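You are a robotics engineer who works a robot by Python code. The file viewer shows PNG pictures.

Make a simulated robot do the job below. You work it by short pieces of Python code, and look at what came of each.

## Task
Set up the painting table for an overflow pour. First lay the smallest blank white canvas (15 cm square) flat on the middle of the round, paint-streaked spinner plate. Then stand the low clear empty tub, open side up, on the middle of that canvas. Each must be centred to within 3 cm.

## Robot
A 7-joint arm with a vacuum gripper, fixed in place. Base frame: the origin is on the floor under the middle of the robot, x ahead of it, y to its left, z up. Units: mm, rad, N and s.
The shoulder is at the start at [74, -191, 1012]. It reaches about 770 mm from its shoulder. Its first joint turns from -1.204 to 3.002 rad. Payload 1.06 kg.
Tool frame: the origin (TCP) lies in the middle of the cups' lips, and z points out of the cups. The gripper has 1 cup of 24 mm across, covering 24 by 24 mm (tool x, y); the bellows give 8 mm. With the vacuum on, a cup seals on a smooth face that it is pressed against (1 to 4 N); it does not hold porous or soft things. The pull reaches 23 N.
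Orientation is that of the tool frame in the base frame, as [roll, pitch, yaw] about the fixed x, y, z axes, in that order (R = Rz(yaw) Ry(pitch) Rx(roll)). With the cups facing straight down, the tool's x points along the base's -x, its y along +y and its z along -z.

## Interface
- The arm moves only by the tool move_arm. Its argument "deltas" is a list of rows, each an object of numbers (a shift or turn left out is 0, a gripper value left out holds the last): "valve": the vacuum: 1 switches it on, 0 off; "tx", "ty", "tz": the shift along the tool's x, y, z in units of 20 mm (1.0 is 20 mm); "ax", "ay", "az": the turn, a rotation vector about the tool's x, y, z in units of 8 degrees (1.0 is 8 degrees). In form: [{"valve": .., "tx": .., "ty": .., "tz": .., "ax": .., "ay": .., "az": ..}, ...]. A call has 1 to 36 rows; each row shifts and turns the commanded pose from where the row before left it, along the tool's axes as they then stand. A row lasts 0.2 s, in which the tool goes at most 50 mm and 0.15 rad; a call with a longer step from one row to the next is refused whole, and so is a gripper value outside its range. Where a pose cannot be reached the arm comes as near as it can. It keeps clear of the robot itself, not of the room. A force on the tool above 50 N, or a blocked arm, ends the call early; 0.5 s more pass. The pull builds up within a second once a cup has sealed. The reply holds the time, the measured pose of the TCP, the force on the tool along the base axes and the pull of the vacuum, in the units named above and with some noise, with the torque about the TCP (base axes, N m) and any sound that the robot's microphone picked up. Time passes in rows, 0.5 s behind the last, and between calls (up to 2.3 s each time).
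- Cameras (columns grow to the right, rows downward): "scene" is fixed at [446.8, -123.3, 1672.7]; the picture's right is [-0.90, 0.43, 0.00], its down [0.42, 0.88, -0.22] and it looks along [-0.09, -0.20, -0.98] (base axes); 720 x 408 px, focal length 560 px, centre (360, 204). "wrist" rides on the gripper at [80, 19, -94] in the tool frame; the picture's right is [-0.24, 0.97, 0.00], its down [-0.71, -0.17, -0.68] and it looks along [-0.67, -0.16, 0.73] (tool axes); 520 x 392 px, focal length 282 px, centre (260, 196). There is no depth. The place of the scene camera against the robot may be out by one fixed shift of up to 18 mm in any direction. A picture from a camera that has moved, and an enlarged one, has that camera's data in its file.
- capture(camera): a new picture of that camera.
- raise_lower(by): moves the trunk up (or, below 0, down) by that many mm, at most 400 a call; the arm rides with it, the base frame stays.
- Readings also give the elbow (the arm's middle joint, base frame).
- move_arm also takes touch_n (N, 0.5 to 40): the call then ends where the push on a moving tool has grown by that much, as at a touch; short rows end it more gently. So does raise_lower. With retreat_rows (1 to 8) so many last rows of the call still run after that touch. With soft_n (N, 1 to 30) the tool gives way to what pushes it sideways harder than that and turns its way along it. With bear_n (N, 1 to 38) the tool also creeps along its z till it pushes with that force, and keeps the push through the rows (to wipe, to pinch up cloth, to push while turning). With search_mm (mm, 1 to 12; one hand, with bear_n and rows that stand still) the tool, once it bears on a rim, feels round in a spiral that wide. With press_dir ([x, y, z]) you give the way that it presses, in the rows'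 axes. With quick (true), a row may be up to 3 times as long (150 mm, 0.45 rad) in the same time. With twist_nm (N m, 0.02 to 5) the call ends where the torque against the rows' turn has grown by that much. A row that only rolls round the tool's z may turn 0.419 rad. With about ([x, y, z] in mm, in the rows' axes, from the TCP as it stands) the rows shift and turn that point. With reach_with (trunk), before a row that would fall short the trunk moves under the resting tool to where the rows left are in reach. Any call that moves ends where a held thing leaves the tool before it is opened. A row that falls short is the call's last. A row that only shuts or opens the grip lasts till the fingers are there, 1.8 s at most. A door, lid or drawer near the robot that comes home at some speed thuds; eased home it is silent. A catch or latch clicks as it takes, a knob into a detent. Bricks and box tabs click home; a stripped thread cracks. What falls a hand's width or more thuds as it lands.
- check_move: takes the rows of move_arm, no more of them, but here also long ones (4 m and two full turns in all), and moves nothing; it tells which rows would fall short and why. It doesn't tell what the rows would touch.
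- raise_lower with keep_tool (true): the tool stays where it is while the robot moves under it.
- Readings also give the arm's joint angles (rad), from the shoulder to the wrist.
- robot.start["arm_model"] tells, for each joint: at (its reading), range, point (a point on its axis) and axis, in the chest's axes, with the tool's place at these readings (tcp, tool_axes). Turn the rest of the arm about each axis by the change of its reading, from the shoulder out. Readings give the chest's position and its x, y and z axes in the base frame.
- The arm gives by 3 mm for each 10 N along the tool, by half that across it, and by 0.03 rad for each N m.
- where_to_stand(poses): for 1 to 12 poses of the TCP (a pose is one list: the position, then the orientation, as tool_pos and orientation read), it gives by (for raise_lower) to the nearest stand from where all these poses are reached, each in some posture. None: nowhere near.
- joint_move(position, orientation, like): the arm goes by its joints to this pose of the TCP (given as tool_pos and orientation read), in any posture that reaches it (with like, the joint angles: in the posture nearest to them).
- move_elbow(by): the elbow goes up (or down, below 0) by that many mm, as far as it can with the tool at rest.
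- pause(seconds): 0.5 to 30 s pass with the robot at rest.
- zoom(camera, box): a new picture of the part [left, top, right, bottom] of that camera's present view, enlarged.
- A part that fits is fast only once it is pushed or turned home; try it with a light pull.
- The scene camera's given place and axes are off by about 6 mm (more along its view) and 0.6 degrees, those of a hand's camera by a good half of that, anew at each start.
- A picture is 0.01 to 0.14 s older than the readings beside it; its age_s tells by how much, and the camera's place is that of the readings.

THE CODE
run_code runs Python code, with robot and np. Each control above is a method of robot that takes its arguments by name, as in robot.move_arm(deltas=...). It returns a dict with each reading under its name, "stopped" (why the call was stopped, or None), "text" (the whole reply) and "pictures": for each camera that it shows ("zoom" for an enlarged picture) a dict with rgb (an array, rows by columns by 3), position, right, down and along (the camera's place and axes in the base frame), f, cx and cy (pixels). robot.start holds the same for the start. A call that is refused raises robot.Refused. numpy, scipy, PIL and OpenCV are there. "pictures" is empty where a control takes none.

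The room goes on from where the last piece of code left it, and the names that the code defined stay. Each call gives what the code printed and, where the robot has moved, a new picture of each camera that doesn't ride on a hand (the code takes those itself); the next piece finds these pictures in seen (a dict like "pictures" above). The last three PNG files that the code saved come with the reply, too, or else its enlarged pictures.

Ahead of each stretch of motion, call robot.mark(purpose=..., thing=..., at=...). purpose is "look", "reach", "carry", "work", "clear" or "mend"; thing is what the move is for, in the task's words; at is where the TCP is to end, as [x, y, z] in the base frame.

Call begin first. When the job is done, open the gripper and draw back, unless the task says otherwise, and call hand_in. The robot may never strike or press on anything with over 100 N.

Request:
begin()

```text
The code runs in /workdir/runs/start0.
time_s: 0.0
tool_pos: [231.9, -323.5, 1036.3]
orientation: [3.141, 0.002, 3.141]
wrist_force: [-0.2, 0.4, 0.2]
wrist_torque: [-0.02, -0.01, -0.01]
pull: 0.1
joint angles: [1.321, 2.028, -0.208, 2.124, -0.955, 1.857, -2.717]
elbow: [4.0, -466.0, 1125.0]
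trunk travel left (down, up): [-305.0, 187.0]
chest position: [58.6, -0.2, 1022.8]
chest axes: [[0.8424, 0.0002, -0.5388], [-0.0002, 1.0, 0.0], [0.5388, 0.0001, 0.8424]]
at 0 s; pictures: scene
```

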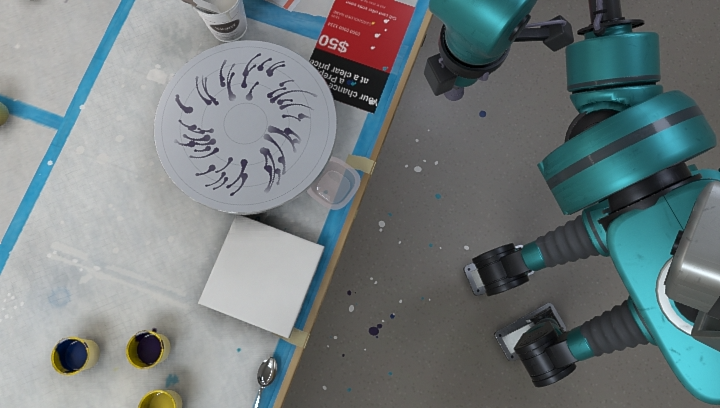

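```python
from PIL import Image
print({k:v for k,v in robot.start.items() if k not in('pictures',)})
s=robot.capture(camera='scene'); w=robot.capture(camera='wrist')
S=s['pictures']['scene'];W=w['pictures']['wrist']
for p in (S,W): print({k:v for k,v in p.items() if k!='rgb'})
Image.fromarray(S['rgb']).resize((1440,816),Image.LANCZOS).save('s.png')
Image.fromarray(W['rgb']).resize((1040,784),Image.LANCZOS).save('w.png')
z=robot.zoom(camera='scene',box=[280,130,400,230])
Image.fromarray(z['pictures']['zoom']['rgb']).save('z.png')
print({k:v for k,v in z['pictures']['zoom'].items() if k!='rgb'})
```

```text
{'stopped': None, 'text': 'time_s: 0.0\ntool_pos: [231.9, -323.5, 1036.3]\norientation: [3.141, 0.002, 3.141]\nwrist_force: [-0.2, 0.4, 0.2]\nwrist_torque: [-0.02, -0.01, -0.01]\npull: 0.1\njoint angles: [1.321, 2.028, -0.208, 2.124, -0.955, 1.857, -2.717]\nelbow: [4.0, -466.0, 1125.0]\ntrunk travel left (down, up): [-305.0, 187.0]\nchest position: [58.6, -0.2, 1022.8]\nchest axes: [[0.8424, 0.0002, -0.5388], [-0.0002, 1.0, 0.0], [0.5388, 0.0001, 0.8424]]', 'time_s': 0.0, 'tool_pos': [231.9, -323.5, 1036.3], 'orientation': [3.141, 0.002, 3.141], 'wrist_force': [-0.2, 0.4, 0.2], 'wrist_torque': [-0.02, -0.01, -0.01], 'pull': 0.1, 'joint angles': [1.321, 2.028, -0.208, 2.124, -0.955, 1.857, -2.717], 'elbow': [4.0, -466.0, 1125.0], 'trunk travel left (down, up)': [-305.0, 187.0], 'chest position': [58.6, -0.2, 1022.8], 'chest axes': [[0.8424, 0.0002, -0.5388], [-0.0002, 1.0, 0.0], [0.5388, 0.0001, 0.8424]], 'arm_model': {'at': [1.32156, 2.02772, -0.20839, 2.12407, -0.9547, 1.85773, -2.71748], 'range': [[-1.15192, 2.96706], [-0.40143, 2.56563], [-2.56563, 2.56563], [0.03491, 2.51327], [-2.86234, 2.86234], [-2.00713, 2.00713], [-3.00197, 3.00197]], 'point': [[20.0, -124.4,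 0.0], [20.0, -191.4, 0.0], [-18.7, -272.6, 9.8], [-96.8, -464.7, 58.7], [-49.0, -452.9, 138.3], [40.9, -324.2, 259.7], [70.6, -324.2, 213.4]], 'axis': [[0.0, -1.0, 0.0], [-0.2466, 0.0, -0.9691], [-0.4275, -0.8974, 0.1088], [-0.7999, 0.4316, 0.417], [0.583, 0.394, 0.7105], [-0.346, 0.9117, -0.2216], [0.5401, 0.0004, -0.8416]], 'slides': [False, False, False, False, False, False, False], 'tcp': [139.7, -324.1, 105.7], 'tool_axes': [[-0.8416, 0.0007, -0.5401], [0.0004, 1.0, 0.0007], [0.5401, 0.0004, -0.8416]]}}
{'position': array([ 446.8, -123.3, 1672.7]), 'right': array([-0.904 ,  0.4276,  0.    ]), 'down': array([ 0.4175,  0.8825, -0.2168]), 'along': array([-0.0927, -0.1959, -0.9762]), 'f': 560.5, 'cx': 360.0, 'cy': 204.0, 'age_s': 0.032}
{'position': array([ 151.9, -304.7, 1130.5]), 'right': array([ 0.2346,  0.9721, -0.    ]), 'down': array([ 0.7061, -0.1705,  0.6872]), 'along': array([ 0.6681, -0.1613, -0.7264]), 'f': 281.8, 'cx': 260.0, 'cy': 196.0, 'age_s': 0.032}
{'position': array([ 446.8, -123.3, 1672.7]), 'right': array([-0.904 ,  0.4276,  0.    ]), 'down': array([ 0.4175,  0.8825, -0.2168]), 'along': array([-0.0927, -0.1959, -0.9762]), 'f': 2286.8, 'cx': 441.6, 'cy': 301.9, 'age_s': 0.032}
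at 0 s; pictures: s.png, w.png, z.png
```

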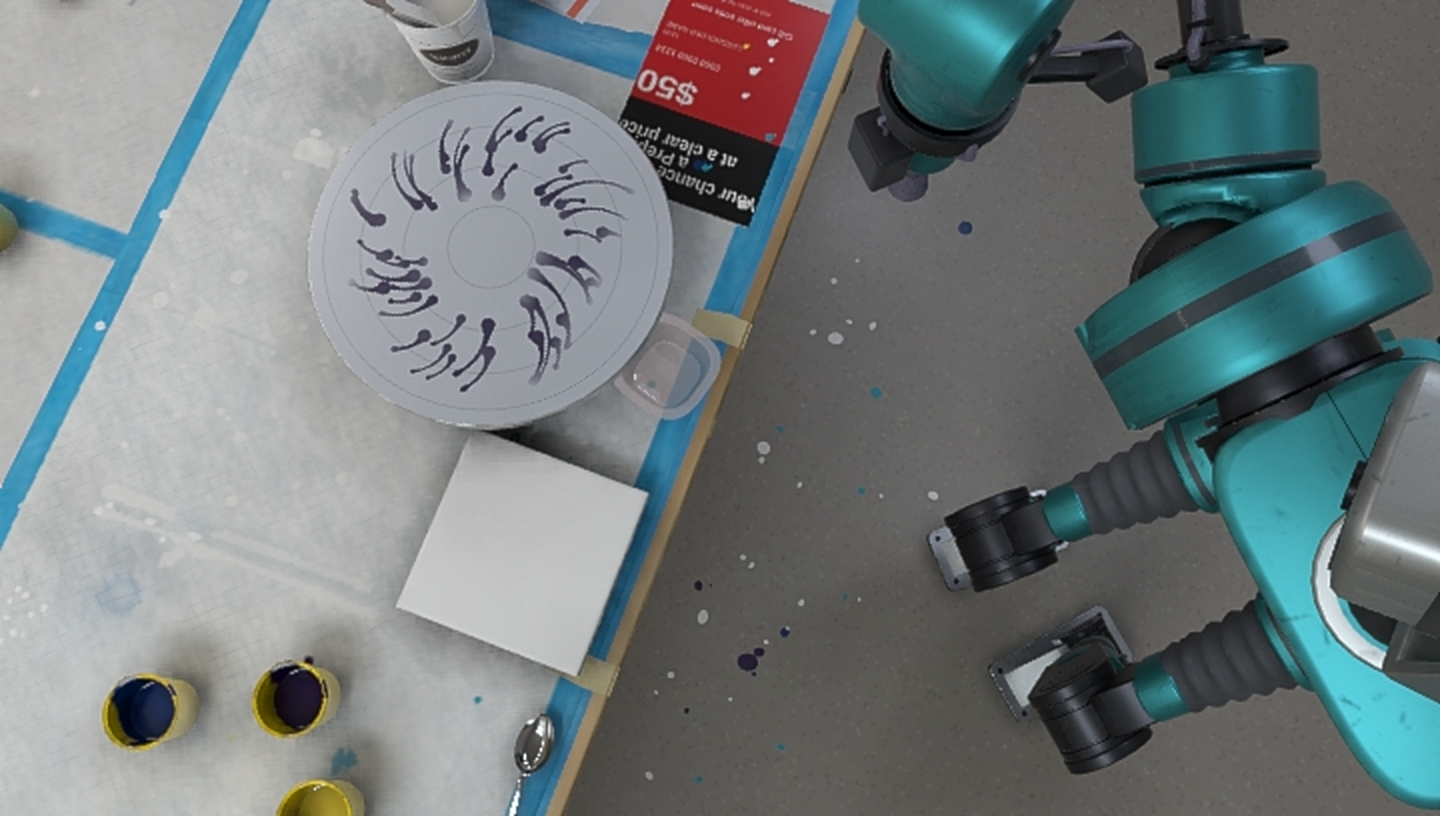

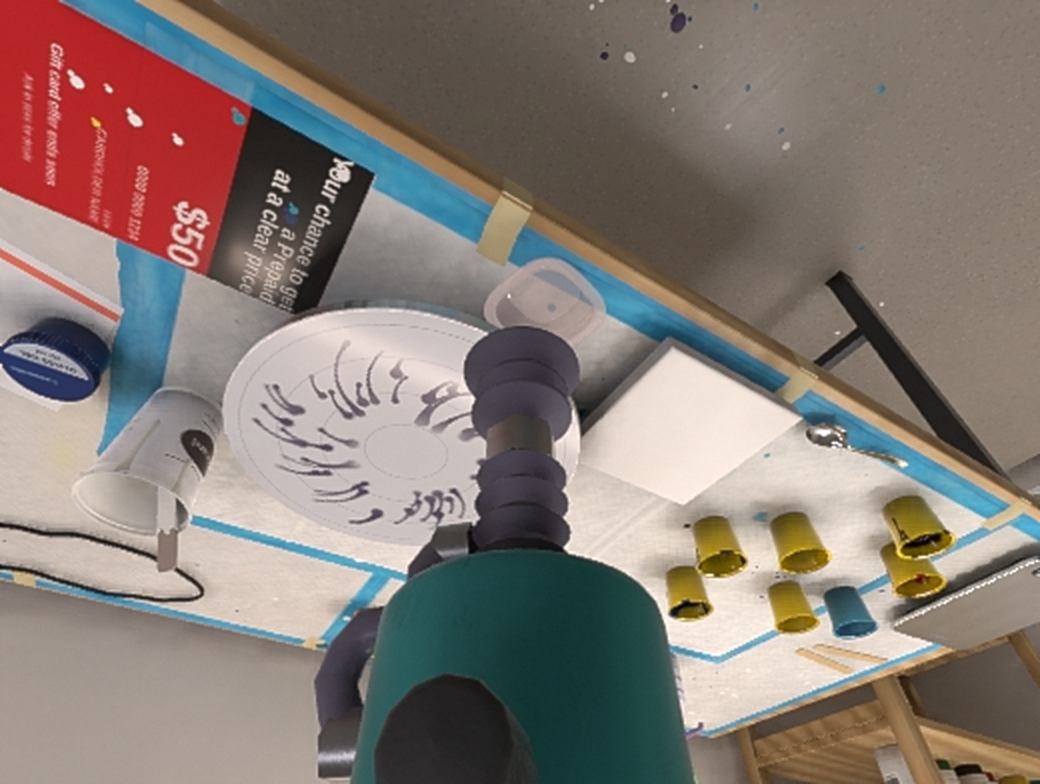

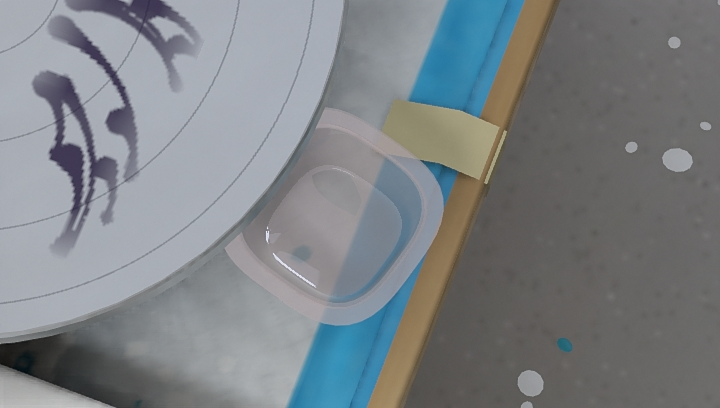

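```python
def Z(cam,box,name):
    p=robot.zoom(camera=cam,box=box)['pictures']['zoom']
    Image.fromarray(p['rgb']).save(name); print(name,p['rgb'].shape,p['f'],p['cx'],p['cy']); return p
zt=z['pictures']['zoom']
zc=Z('scene',[160,200,360,350],'zc.png')
wc=Z('wrist',[270,150,420,265],'wc.png')
wt=Z('wrist',[225,85,325,185],'wt.png')
```

```text
zc.png (408, 720, 3) 1524.5 632.0 10.9
wc.png (392, 520, 3) 960.6 -29.7 156.8
wt.png (392, 520, 3) 1104.7 201.2 435.1
at 0 s; pictures: zc.png, wc.png, wt.png
```

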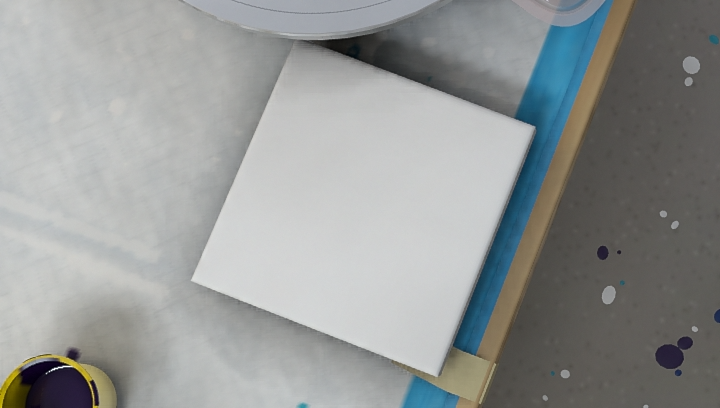

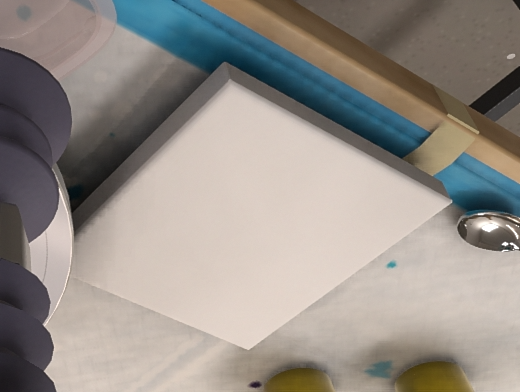

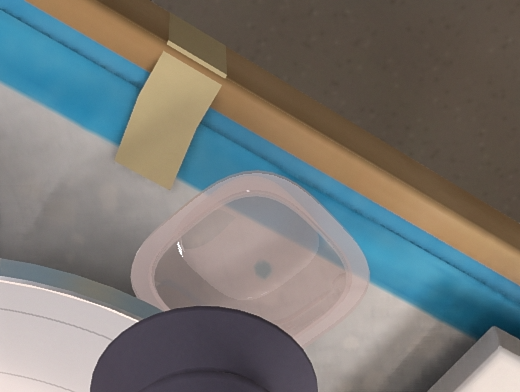

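```python
def ray(p,u,v):
    d=p['along']+p['right']*(u-p['cx'])/p['f']+p['down']*(v-p['cy'])/p['f']
    return np.array(p['position'],float),d/np.linalg.norm(d)
def tri(*obs):
    A=np.zeros((3,3));b=np.zeros(3);rs=[ray(*o) for o in obs]
    for o,d in rs:
        M=np.eye(3)-np.outer(d,d);A+=M;b+=M@o
    x=np.linalg.solve(A,b)
    return x.round(1),[round(float(np.linalg.norm(np.cross(x-o,d))),1) for o,d in rs]
def onz(p,u,v,z):
    o,d=ray(p,u,v);return o+d*(z-o[2])/d[2]
def proj(p,X):
    d=np.array(X)-p['position'];zz=d@p['along'];return np.array([p['cx']+p['f']*(d@p['right'])/zz,p['cy']+p['f']*(d@p['down'])/zz]).T
C=[tri((zc,535,127),(wc,230,80)),tri((zc,439,376),(wc,452,201)),tri((zc,191,280),(wc,248,349))]
for c in C:print(c)
print(np.linalg.norm(C[0][0]-C[1][0]),np.linalg.norm(C[2][0]-C[1][0]))
print('spot under tub',tri((zt,302,254),(wt,263,269)))
print('tape',tri((zt,394,100),(wt,115,160)),tri((zc,303,406),(wc,392,265)))
print('plate c',tri((S,245.5,123.5),(W,203,226.5)))
zp=Z('scene',[140,30,350,225],'zp.png')
wp=Z('wrist',[105,140,295,285],'wp.png')
wf=Z('wrist',[320,230,520,392],'wf.png')
```

```text
(array([ 442.8, -258.1,  795.4]), [3.1, 3.1])
(array([ 549.4, -153.5,  794.4]), [3.2, 3.2])
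(array([ 655.4, -260.3,  794.3]), [4.9, 4.9])
149.35099597927024 150.47341957967194
spot under tub (array([ 403.2, -343.4,  769.6]), [3.4, 3.4])
tape (array([ 342.3, -386. ,  771.7]), [3.4, 3.4]) (array([ 629.6, -171.1,  767.9]), [4.6, 4.6])
plate c (array([ 475.9, -484.3,  828.7]), [4.8, 4.8])
zp.png (408, 720, 3) 1172.7 600.6 364.1
wp.png (392, 520, 3) 761.9 422.2 151.4
wf.png (392, 520, 3) 681.9 -109.1 -82.3
at 0 s; pictures: zp.png, wp.png, wf.png
```

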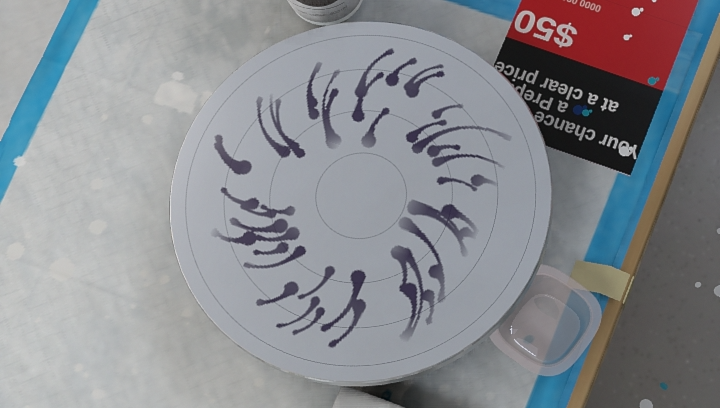

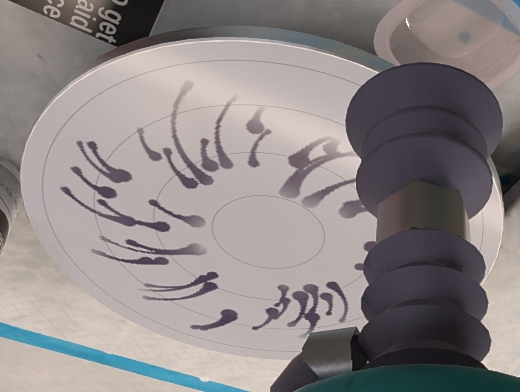

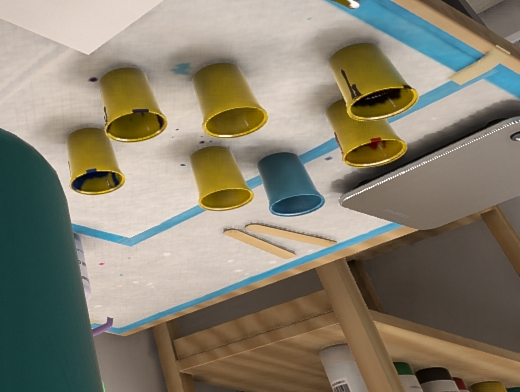

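```python
import cv2
def enh(p,name,k=2,lo=None,hi=None):
    a=p['rgb'].astype(float)
    lo=np.percentile(a,1) if lo is None else lo; hi=np.percentile(a,99.5) if hi is None else hi
    a=np.clip((a-lo)/(hi-lo),0,1)*255
    Image.fromarray(a.astype(np.uint8)).resize((int(a.shape[1]*k),int(a.shape[0]*k)),Image.LANCZOS).save(name)
zt2=robot.zoom(camera='scene',box=[275,149,395,217])['pictures']['zoom'];enh(zt2,'zt2.png',2,60,190)
wt2=robot.zoom(camera='wrist',box=[228,118,315,183])['pictures']['zoom'];enh(wt2,'wt2.png',2.5,50,200)
print(zt2['f'],wt2['f'])
```

```text
3362.9 1684.4
at 0 s; pictures: zt2.png, wt2.png
```

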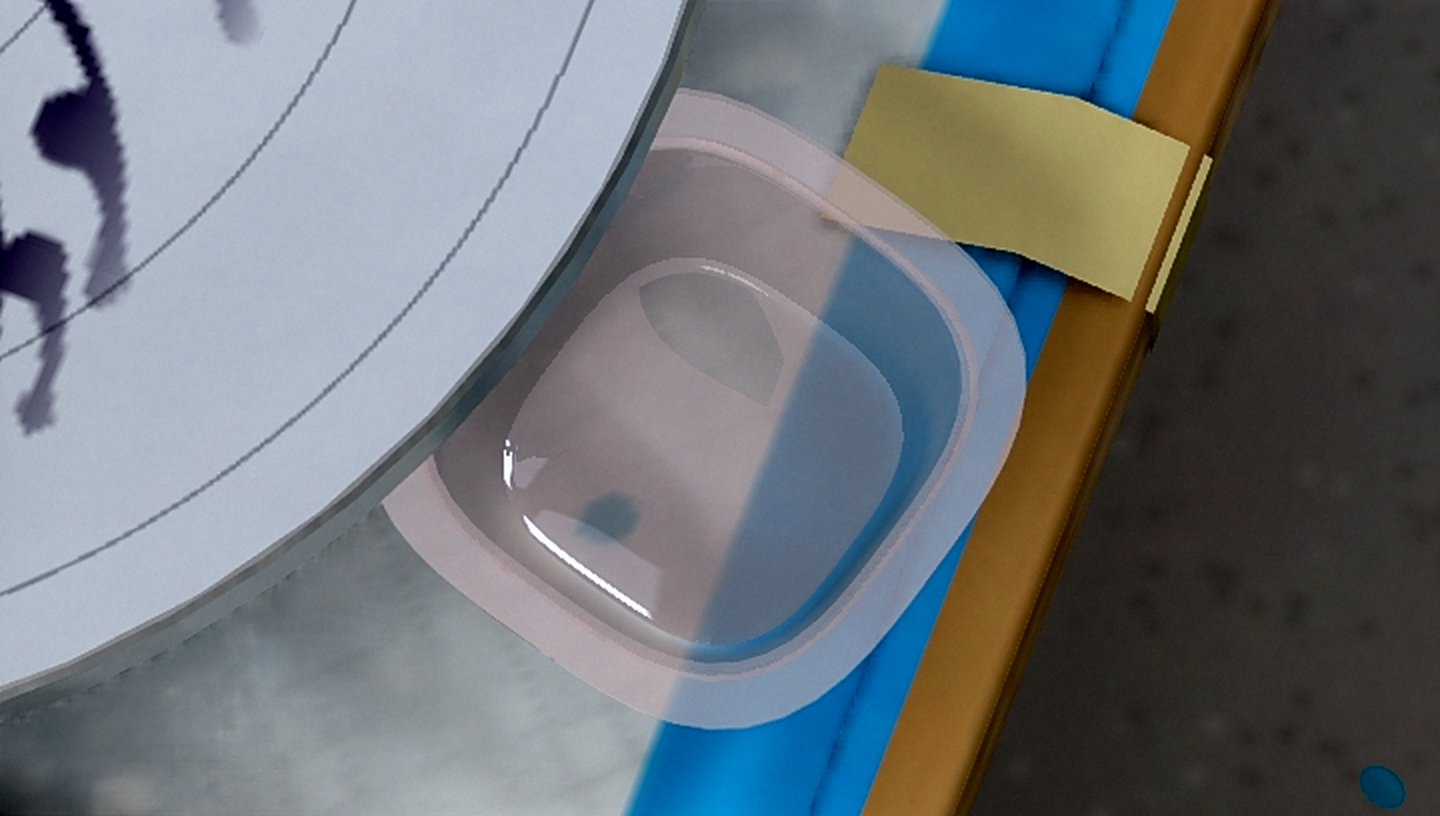

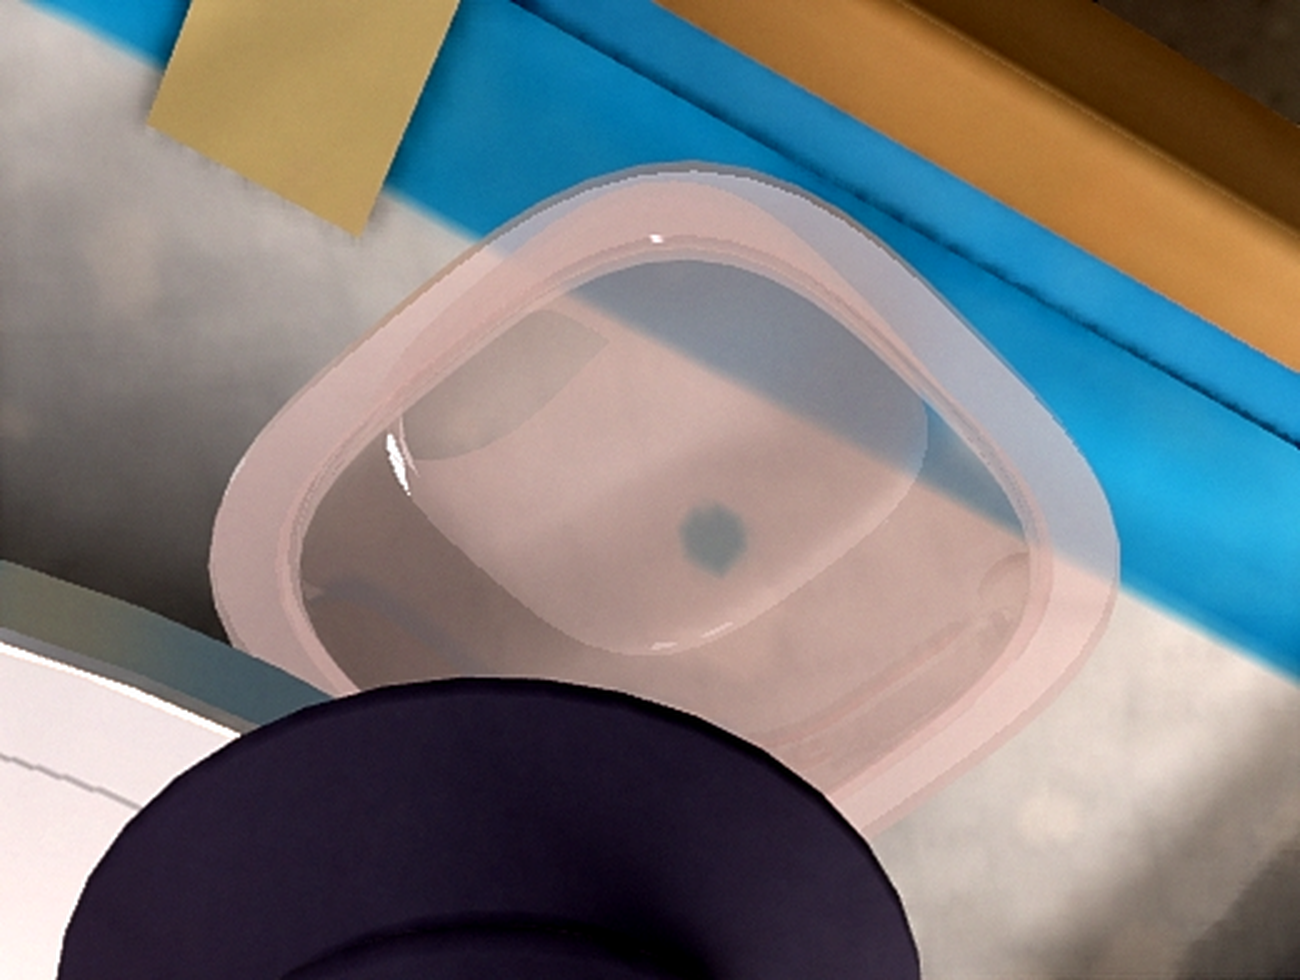

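```python
def mosaic(cam,k=3):
    base=robot.capture(camera=cam)['pictures'][cam];H,Wd=base['rgb'].shape[:2]
    out=np.zeros((H*k,Wd*k,3),np.uint8)
    P=dict(base);P['f']=base['f']*k;P['cx']=base['cx']*k;P['cy']=base['cy']*k
    for i in range(k):
        for j in range(k):
            p=robot.zoom(camera=cam,box=[Wd*j/k,H*i/k,Wd*(j+1)/k,H*(i+1)/k])['pictures']['zoom']
            sc=P['f']/p['f']
            M=np.array([[sc,0,P['cx']-sc*p['cx']+0.5*sc-0.5],[0,sc,P['cy']-sc*p['cy']+0.5*sc-0.5]])
            t=cv2.warpAffine(p['rgb'],M,(Wd*k,H*k),flags=cv2.INTER_LINEAR,borderMode=cv2.BORDER_REPLICATE)
            out[H*i:H*(i+1),Wd*j:Wd*(j+1)]=t[H*i:H*(i+1),Wd*j:Wd*(j+1)]
    P['rgb']=out;return P
S3=mosaic('scene');W3=mosaic('wrist')
def ortho(p,z,x0,x1,y0,y1,res=0.5):
    # rows: x decreasing, cols: y decreasing (view from above, x up, y left)
    xs=np.arange(x1,x0,-res);ys=np.arange(y1,y0,-res)
    X,Y=np.meshgrid(xs,ys,indexing='ij');P=np.stack([X,Y,np.full_like(X,z)],-1).reshape(-1,3)
    uv=(proj(p,P)-0.5).reshape(X.shape+(2,)).astype(np.float32)
    return cv2.remap(p['rgb'],uv[...,0],uv[...,1],cv2.INTER_LINEAR)
Image.fromarray(S3['rgb']).save('S3.png');Image.fromarray(W3['rgb']).save('W3.png')
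Image.fromarray(np.hstack([ortho(S3,772,150,800,-750,0,1.),ortho(W3,772,150,800,-750,0,1.)])).save('o.png')
```

```text
at 0 s; pictures: W3.png, o.png
```

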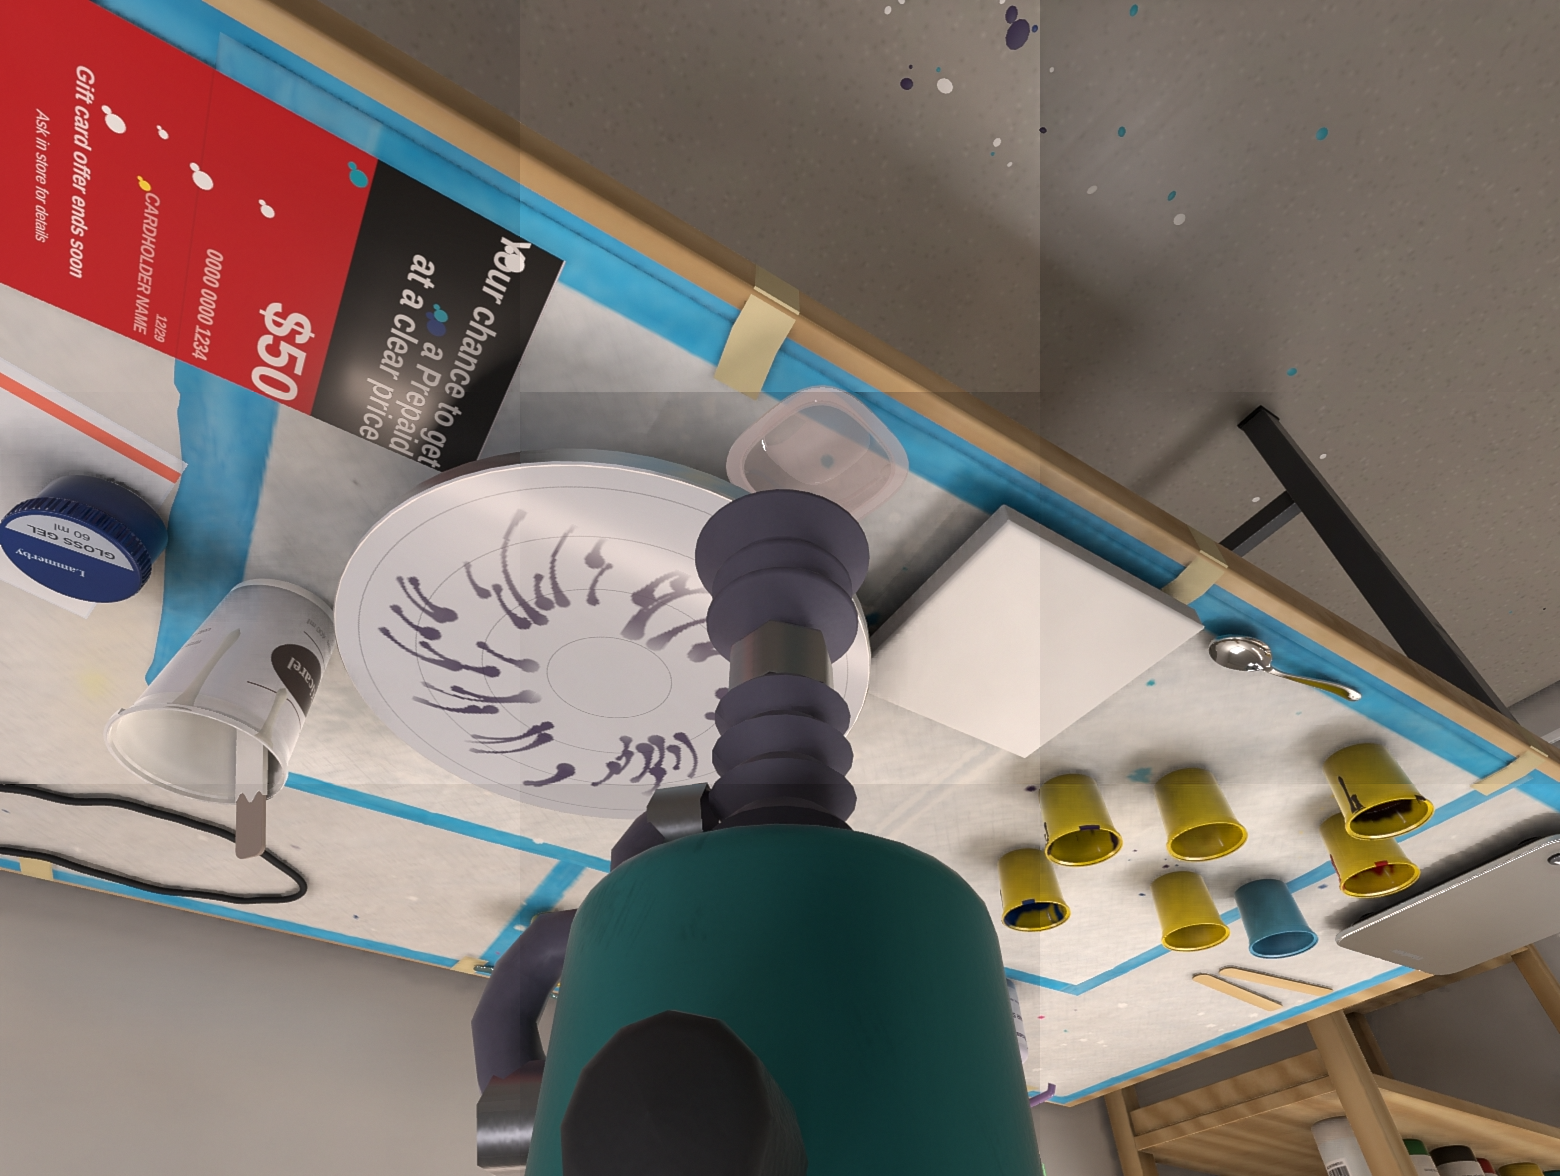

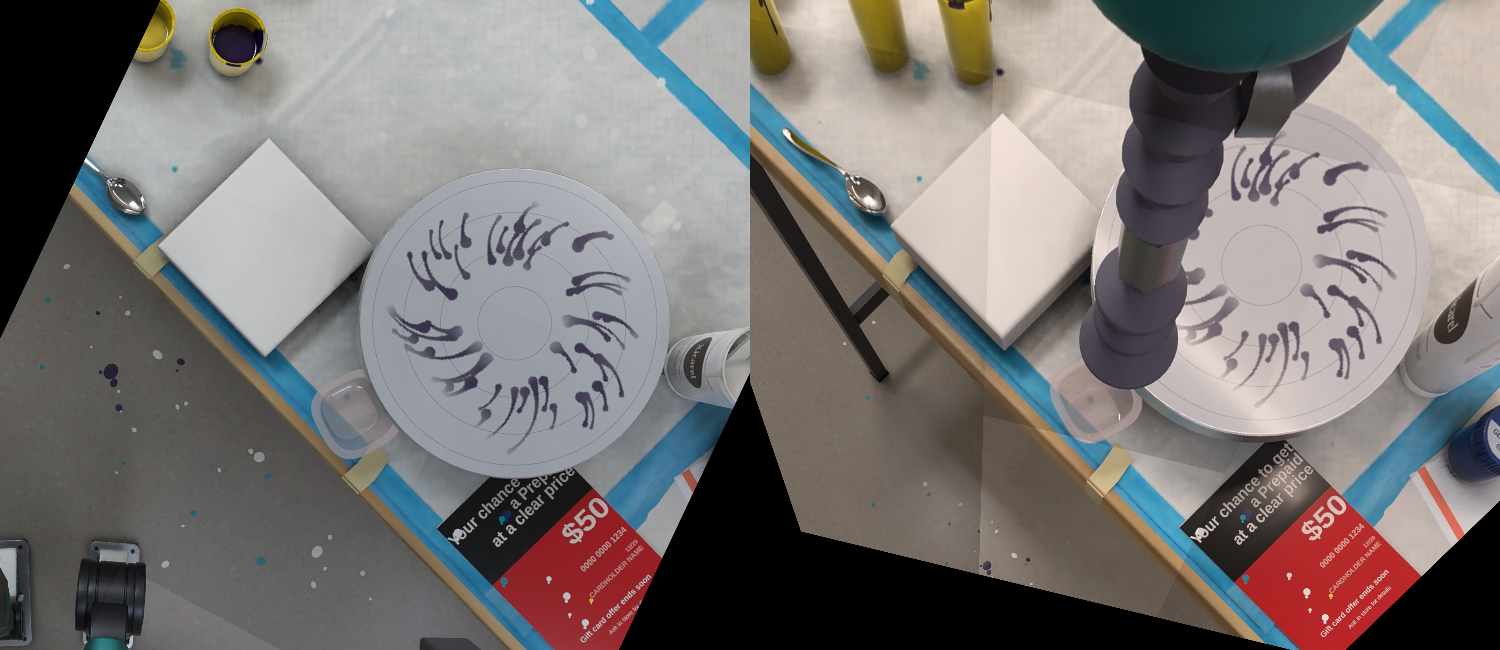

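View /workdir/runs/start0/S3.png

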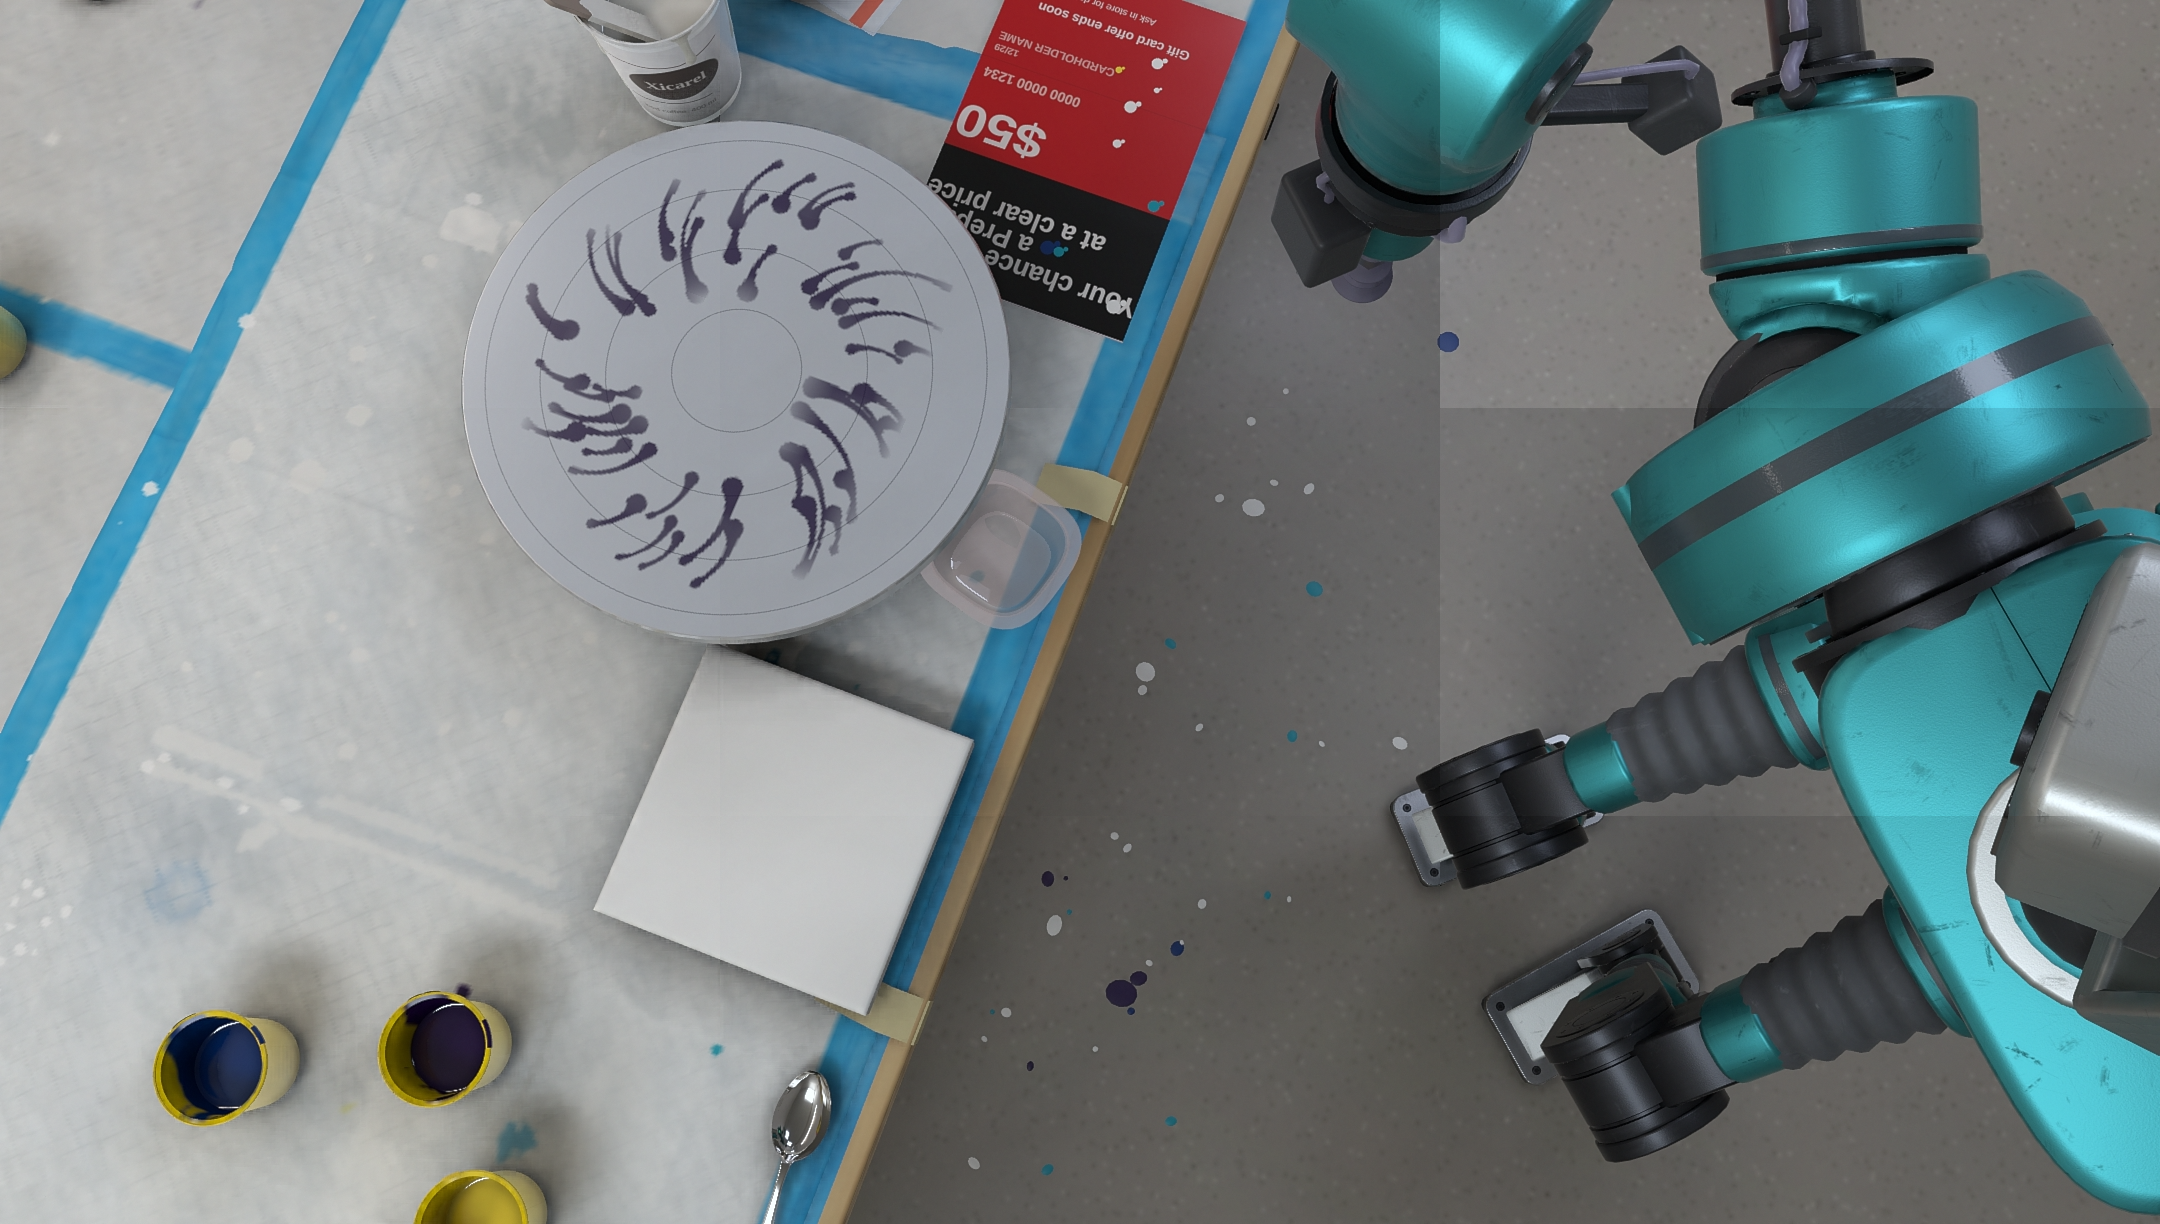

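```python
from scipy.optimize import least_squares
from scipy.spatial.transform import Rotation as Rot
# name: (plane, scene px, wrist px)
pts={'f1':('floor',(1121,993),(1017.5,34)),'f2':('floor',(1047.5,878.5),(906.5,84)),'f3':('floor',(1054,925),(945,86)),
'f4':('floor',(1030,1066),(1043,130)),'f5':('floor',(1171,1121),(1133.5,10)),'f6':('floor',(1048,1169),(1121.5,132)),'f7':('floor',(974,1163),(1092,190)),'f8':('floor',(1006,1012.5),(997,142.5)),
't1':('table',(716,1050),(1151,683)),'t2':('table',(463,990),(1030,789)),'t3':('table',(977,576),(827,461)),
'p1':('paper',(1157.5,63.5),(116,123)),'p2':('paper',(1130.5,107),(203,180)),'p3':('paper',(1117.5,143.5),(267.5,211)),'p4':('paper',(1154,206),(358.5,178)),'p5':('paper',(1119.5,70),(145,184)),'p6':('paper',(1123,340),(564,261)),'p7':('paper',(946,143),(310,414)),
'c1':('canvas',(973.5,741),(1007,519)),'c2':('canvas',(867,1015),(1204,627)),'c3':('canvas',(594,909),(1024.5,757.5)),
's1':('plate',(567,329),(563,771.5)),'s2':('plate',(747,291.5),(528.5,665.5)),'s3':('plate',(903,349),(594,559)),'s4':('plate',(851,349),(592.5,601)),'s5':('plate',(736.5,370),(609,678.5))}
def adj(p,dt,rv):
    q=dict(p);R=Rot.from_rotvec(rv).as_matrix()
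    q['position']=np.array(p['position'])+dt
    for k in('right','down','along'):q[k]=R@np.array(p[k])
    return q
names=list(pts);planes=['table','canvas','plate']
X0=np.array([tri((S3,*pts[n][1]),(W3,*pts[n][2]))[0] for n in names])
print(dict(zip(names,X0.tolist())))
def unpack(x):
    zs=dict(zip(planes,x[12:15]));zs['floor']=0.5;zs['paper']=zs['table']+1
    return adj(S3,x[0:3],x[3:6]),adj(W3,x[6:9],x[9:12]),zs,{n:np.r_[x[15+2*i:17+2*i],zs[pts[n][0]]] for i,n in enumerate(names)}
def res(x):
    s,w,zs,P=unpack(x);r=[x[0:3]/10,x[3:6]/0.008,x[6:9]/2.5,x[9:12]/0.005]
    for n in names:r+=[(proj(s,P[n])-pts[n][1])/0.8,(proj(w,P[n])-pts[n][2])/0.8]
    r+=[[ (np.linalg.norm(P['c1']-P['c2'])-150)/1,(np.linalg.norm(P['c3']-P['c2'])-150)/1]]
    r+=[(proj(s,[231.9,-323.5,1036.3])-[1359,277])/3]
    return np.concatenate(r)
sol=least_squares(res,np.r_[np.zeros(12),772,794,829,X0[:,:2].ravel()],x_scale='jac')
Sa,Wa,zs,P=unpack(sol.x);print(sol.x[:15].round(4),sol.cost,np.abs(sol.fun).max());print({n:P[n].round(1).tolist() for n in P})
print(np.sqrt(np.diag(np.linalg.inv(sol.jac.T@sol.jac)))[:17].round(3), proj(Sa,[231.9,-323.5,1036.3]))
zh=robot.zoom(camera='scene',box=[400,0,600,113])['pictures']['zoom'];enh(zh,'zh.png',2)
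```

```text
{'f1': [411.7, -96.3, 14.4], 'f2': [429.9, -224.6, 20.0], 'f3': [442.9, -181.6, 19.0], 'f4': [519.3, -71.5, 13.3], 'f5': [419.8, 30.5, 11.1], 'f6': [543.3, 20.3, 14.4], 'f7': [604.0, -13.8, 13.7], 'f8': [519.3, -126.4, 15.4], 't1': [630.9, -170.6, 766.7], 't2': [739.3, -254.4, 767.1], 't3': [403.2, -343.7, 769.8], 'p1': [180.8, -579.8, 772.3], 'p2': [207.0, -561.1, 772.7], 'p3': [223.8, -543.0, 773.5], 'p4': [221.4, -498.2, 774.9], 'p5': [202.6, -585.9, 771.7], 'p6': [272.2, -431.7, 775.4], 'p7': [313.8, -586.8, 771.0], 'c1': [442.9, -258.2, 793.8], 'c2': [549.5, -153.4, 794.3], 'c3': [655.2, -260.2, 794.7], 's1': [548.6, -543.1, 831.0], 's2': [453.9, -522.4, 829.5], 's3': [391.0, -458.1, 828.8], 's4': [416.2, -469.2, 829.9], 's5': [475.9, -484.6, 828.1]}
[ 5.373700e+00 -8.802000e-01 -8.721700e+00  7.500000e-03  5.500000e-03
  8.200000e-03  2.090200e+00 -4.800000e-03  5.257000e-01  2.000000e-03
  5.000000e-03 -2.700000e-03  7.631836e+02  7.900935e+02  8.236769e+02] 17.736390799046042 2.5429955739434718
{'f1': [409.7, -88.5, 0.5], 'f2': [429.0, -217.8, 0.5], 'f3': [441.8, -174.3, 0.5], 'f4': [517.7, -63.5, 0.5], 'f5': [417.2, 38.7, 0.5], 'f6': [541.8, 29.2, 0.5], 'f7': [602.8, -5.2, 0.5], 'f8': [518.3, -118.6, 0.5], 't1': [631.9, -166.8, 763.2], 't2': [739.9, -250.3, 763.2], 't3': [406.2, -340.8, 763.2], 'p1': [183.0, -579.6, 764.2], 'p2': [209.2, -561.0, 764.2], 'p3': [226.2, -543.1, 764.2], 'p4': [223.6, -498.7, 764.2], 'p5': [204.9, -585.2, 764.2], 'p6': [275.2, -431.3, 764.2], 'p7': [316.6, -585.1, 764.2], 'c1': [445.2, -254.9, 790.1], 'c2': [551.4, -149.7, 790.1], 'c3': [656.7, -256.4, 790.1], 's1': [551.8, -540.3, 823.7], 's2': [457.0, -519.6, 823.7], 's3': [394.0, -455.4, 823.7], 's4': [419.5, -466.8, 823.7], 's5': [478.5, -481.2, 823.7]}
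[2.867e+00 2.472e+00 3.272e+00 3.000e-03 3.000e-03 4.000e-03 1.466e+00
 1.348e+00 2.114e+00 3.000e-03 2.000e-03 4.000e-03 2.381e+00 2.363e+00
 2.461e+00 3.413e+00 3.317e+00] [1357.7141643   277.64240002]
at 0 s; pictures: zh.png
```

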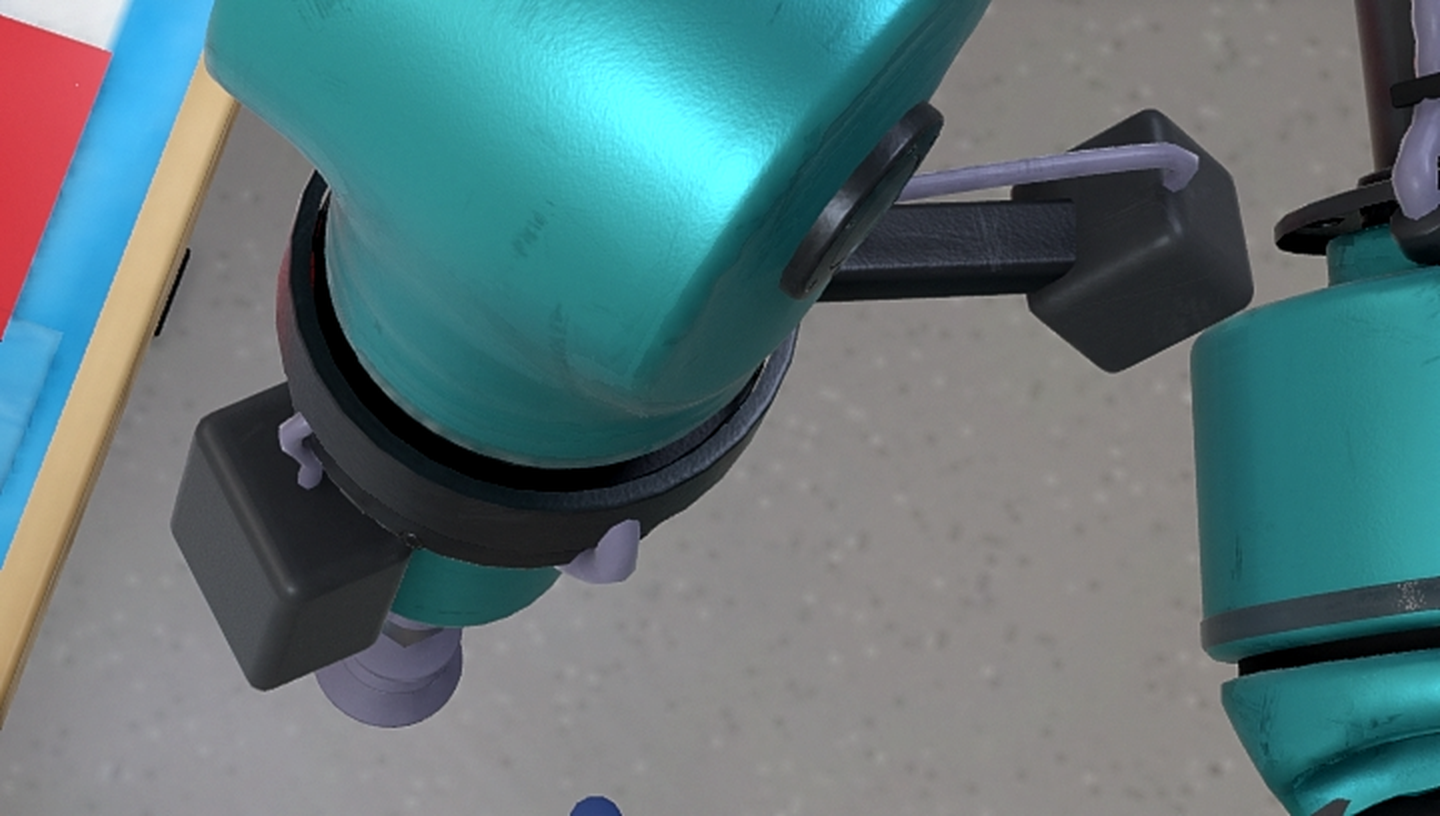

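```python
xs_=sol.x
def A(p): return adj(p,xs_[0:3],xs_[3:6])
def B(p): return adj(p,xs_[6:9],xs_[9:12])
def ony(p,u,v,y):
    o,d=ray(p,u,v);return o+d*(y-o[1])/d[1]
print('box top/bottom',ony(A(zh),247/2,511/2,-323.5)-[231.9,-323.5,1036.3],ony(A(zh),217/2,607/2,-323.5)-[231.9,-323.5,1036.3])
# plate top edge
e=[onz(Sa,u,v,zs['plate']) for u,v in [(463,385),(738,121),(1009,375),(540,208),(925,187)]]+[onz(A(zt2),u/2,v/2,zs['plate']) for u,v in[(685,0),(607,185),(440,425),(250,565),(0,690)]]
e=np.array(e)
c=least_squares(lambda q:np.hypot(e[:,0]-q[0],e[:,1]-q[1])-q[2],[478,-481,145]);print('plate',c.x,c.fun.round(1))
PC=c.x[:2];PR=c.x[2]
c4=P['c1']+P['c3']-P['c2'];CC=(P['c1']+P['c3'])/2;print('canvas centre',CC,'c4',c4,np.linalg.norm(c4[:2]-PC)-PR)
# canvas bottom corner
o,d=ray(Wa,1003,505);t=np.linalg.norm(P['c1'][:2]-o[:2])/np.linalg.norm(d[:2]);print('canvas bottom',o+d*t)
rs=np.array([(690,90),(760,110),(850,165),(950,235),(1005,305),(1026,380),(1010,455),(965,530),(890,632),(810,703),(720,729),(640,714),(550,657),(440,575),(385,505)])/2
rw=np.array([(232,640),(209,565),(235,470),(310,385),(440,272),(560,195),(690,161),(800,190),(900,262),(1000,368),(1085,460),(1120,560),(1095,650),(1010,735),(885,828)])/2.5
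bs=np.array([(690,258),(770,290),(850,340),(895,395),(900,460),(860,530),(800,605),(720,643),(650,622),(560,555),(510,470),(530,390),(600,300)])/2
bw=np.array([(402,420),(425,500),(520,590),(600,645),(660,655),(740,632),(850,555),(915,480),(927,420)])/2.5
def se(q,p,uv):
    X=np.array([onz(p,u,v,q[2])[:2] for u,v in uv])-q[:2];c_,s_=np.cos(q[3]),np.sin(q[3])
    a=X@[c_,s_];b=X@[-s_,c_];r=np.hypot(a,b)
    k=(np.abs(a/q[4])**q[6]+np.abs(b/q[5])**q[6])**(1/q[6]);return r*(1-1/k)
fr=least_squares(lambda q:np.r_[se(q,A(zt2),rs),se(q,B(wt2),rw)],[390,-345,795,0.5,40,40,3.5]);print('rim',fr.x.round(2),np.abs(fr.fun).max())
fb=least_squares(lambda q:np.r_[se(q,A(zt2),bs),se(q,B(wt2),bw)],[390,-345,765,0.5,25,25,3.5]);print('bottom',fb.x.round(2),np.abs(fb.fun).max())
def outline(q,n=120):
    t=np.linspace(0,2*np.pi,n);a=q[4]*np.sign(np.cos(t))*np.abs(np.cos(t))**(2/q[6]);b=q[5]*np.sign(np.sin(t))*np.abs(np.sin(t))**(2/q[6])
    return np.c_[q[0]+a*np.cos(q[3])-b*np.sin(q[3]),q[1]+a*np.sin(q[3])+b*np.cos(q[3]),np.full(n,q[2])]
print('tub centre to plate edge',np.linalg.norm(fr.x[:2]-PC)-PR,'rim min',np.min(np.linalg.norm(outline(fr.x)[:,:2]-PC,axis=1))-PR, np.degrees(np.arctan2(*(PC-fr.x[:2])[::-1])))
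# plate underside height
for p,u,v in[(B(wt2),0,560/2.5),(B(wt2),150/2.5,610/2.5),(B(wt2),0,635/2.5),(B(wt2),150/2.5,685/2.5),(A(zt2),385/2,500/2)]:
    zz=np.linspace(780,840,601);d=[abs(np.linalg.norm(onz(p,u,v,z_)[:2]-PC)-PR) for z_ in zz];print(zz[np.argmin(d)])
zk=robot.zoom(camera='scene',box=[185,180,305,248])['pictures']['zoom'];enh(zk,'zk.png',2)
wk=robot.zoom(camera='wrist',box=[270,160,357,240])['pictures']['zoom'];enh(wk,'wk.png',2)
```

```text
box top/bottom [38.56581598  0.         91.77414596] [38.61228699  0.         59.10207504]
plate [ 478.80623721 -480.5878795   143.56456026] [-0.   0.5 -0.2 -0.1 -0.3 -0.4  0.   1.4 -0.3 -0.5]
canvas centre [ 550.95641142 -255.65074545  790.09345492] c4 [ 550.47244038 -361.64525371  790.09345492] -4.699903465203562
canvas bottom [ 445.22037277 -255.21606609  777.74796393]
rim [ 3.9060e+02 -3.4337e+02  7.8994e+02  5.1000e-01  3.9290e+01  3.9040e+01
  3.2100e+00] 0.7199196152263032
bottom [ 3.9044e+02 -3.4288e+02  7.6685e+02  5.2000e-01  2.4120e+01  2.4070e+01
  3.0500e+00] 0.790978127938159
tub centre to plate edge 19.559164300600003 rim min -19.66766095113765 -57.26679280890952
811.3
811.0
822.4
822.1
808.3
at 0 s; pictures: zk.png, wk.png
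```

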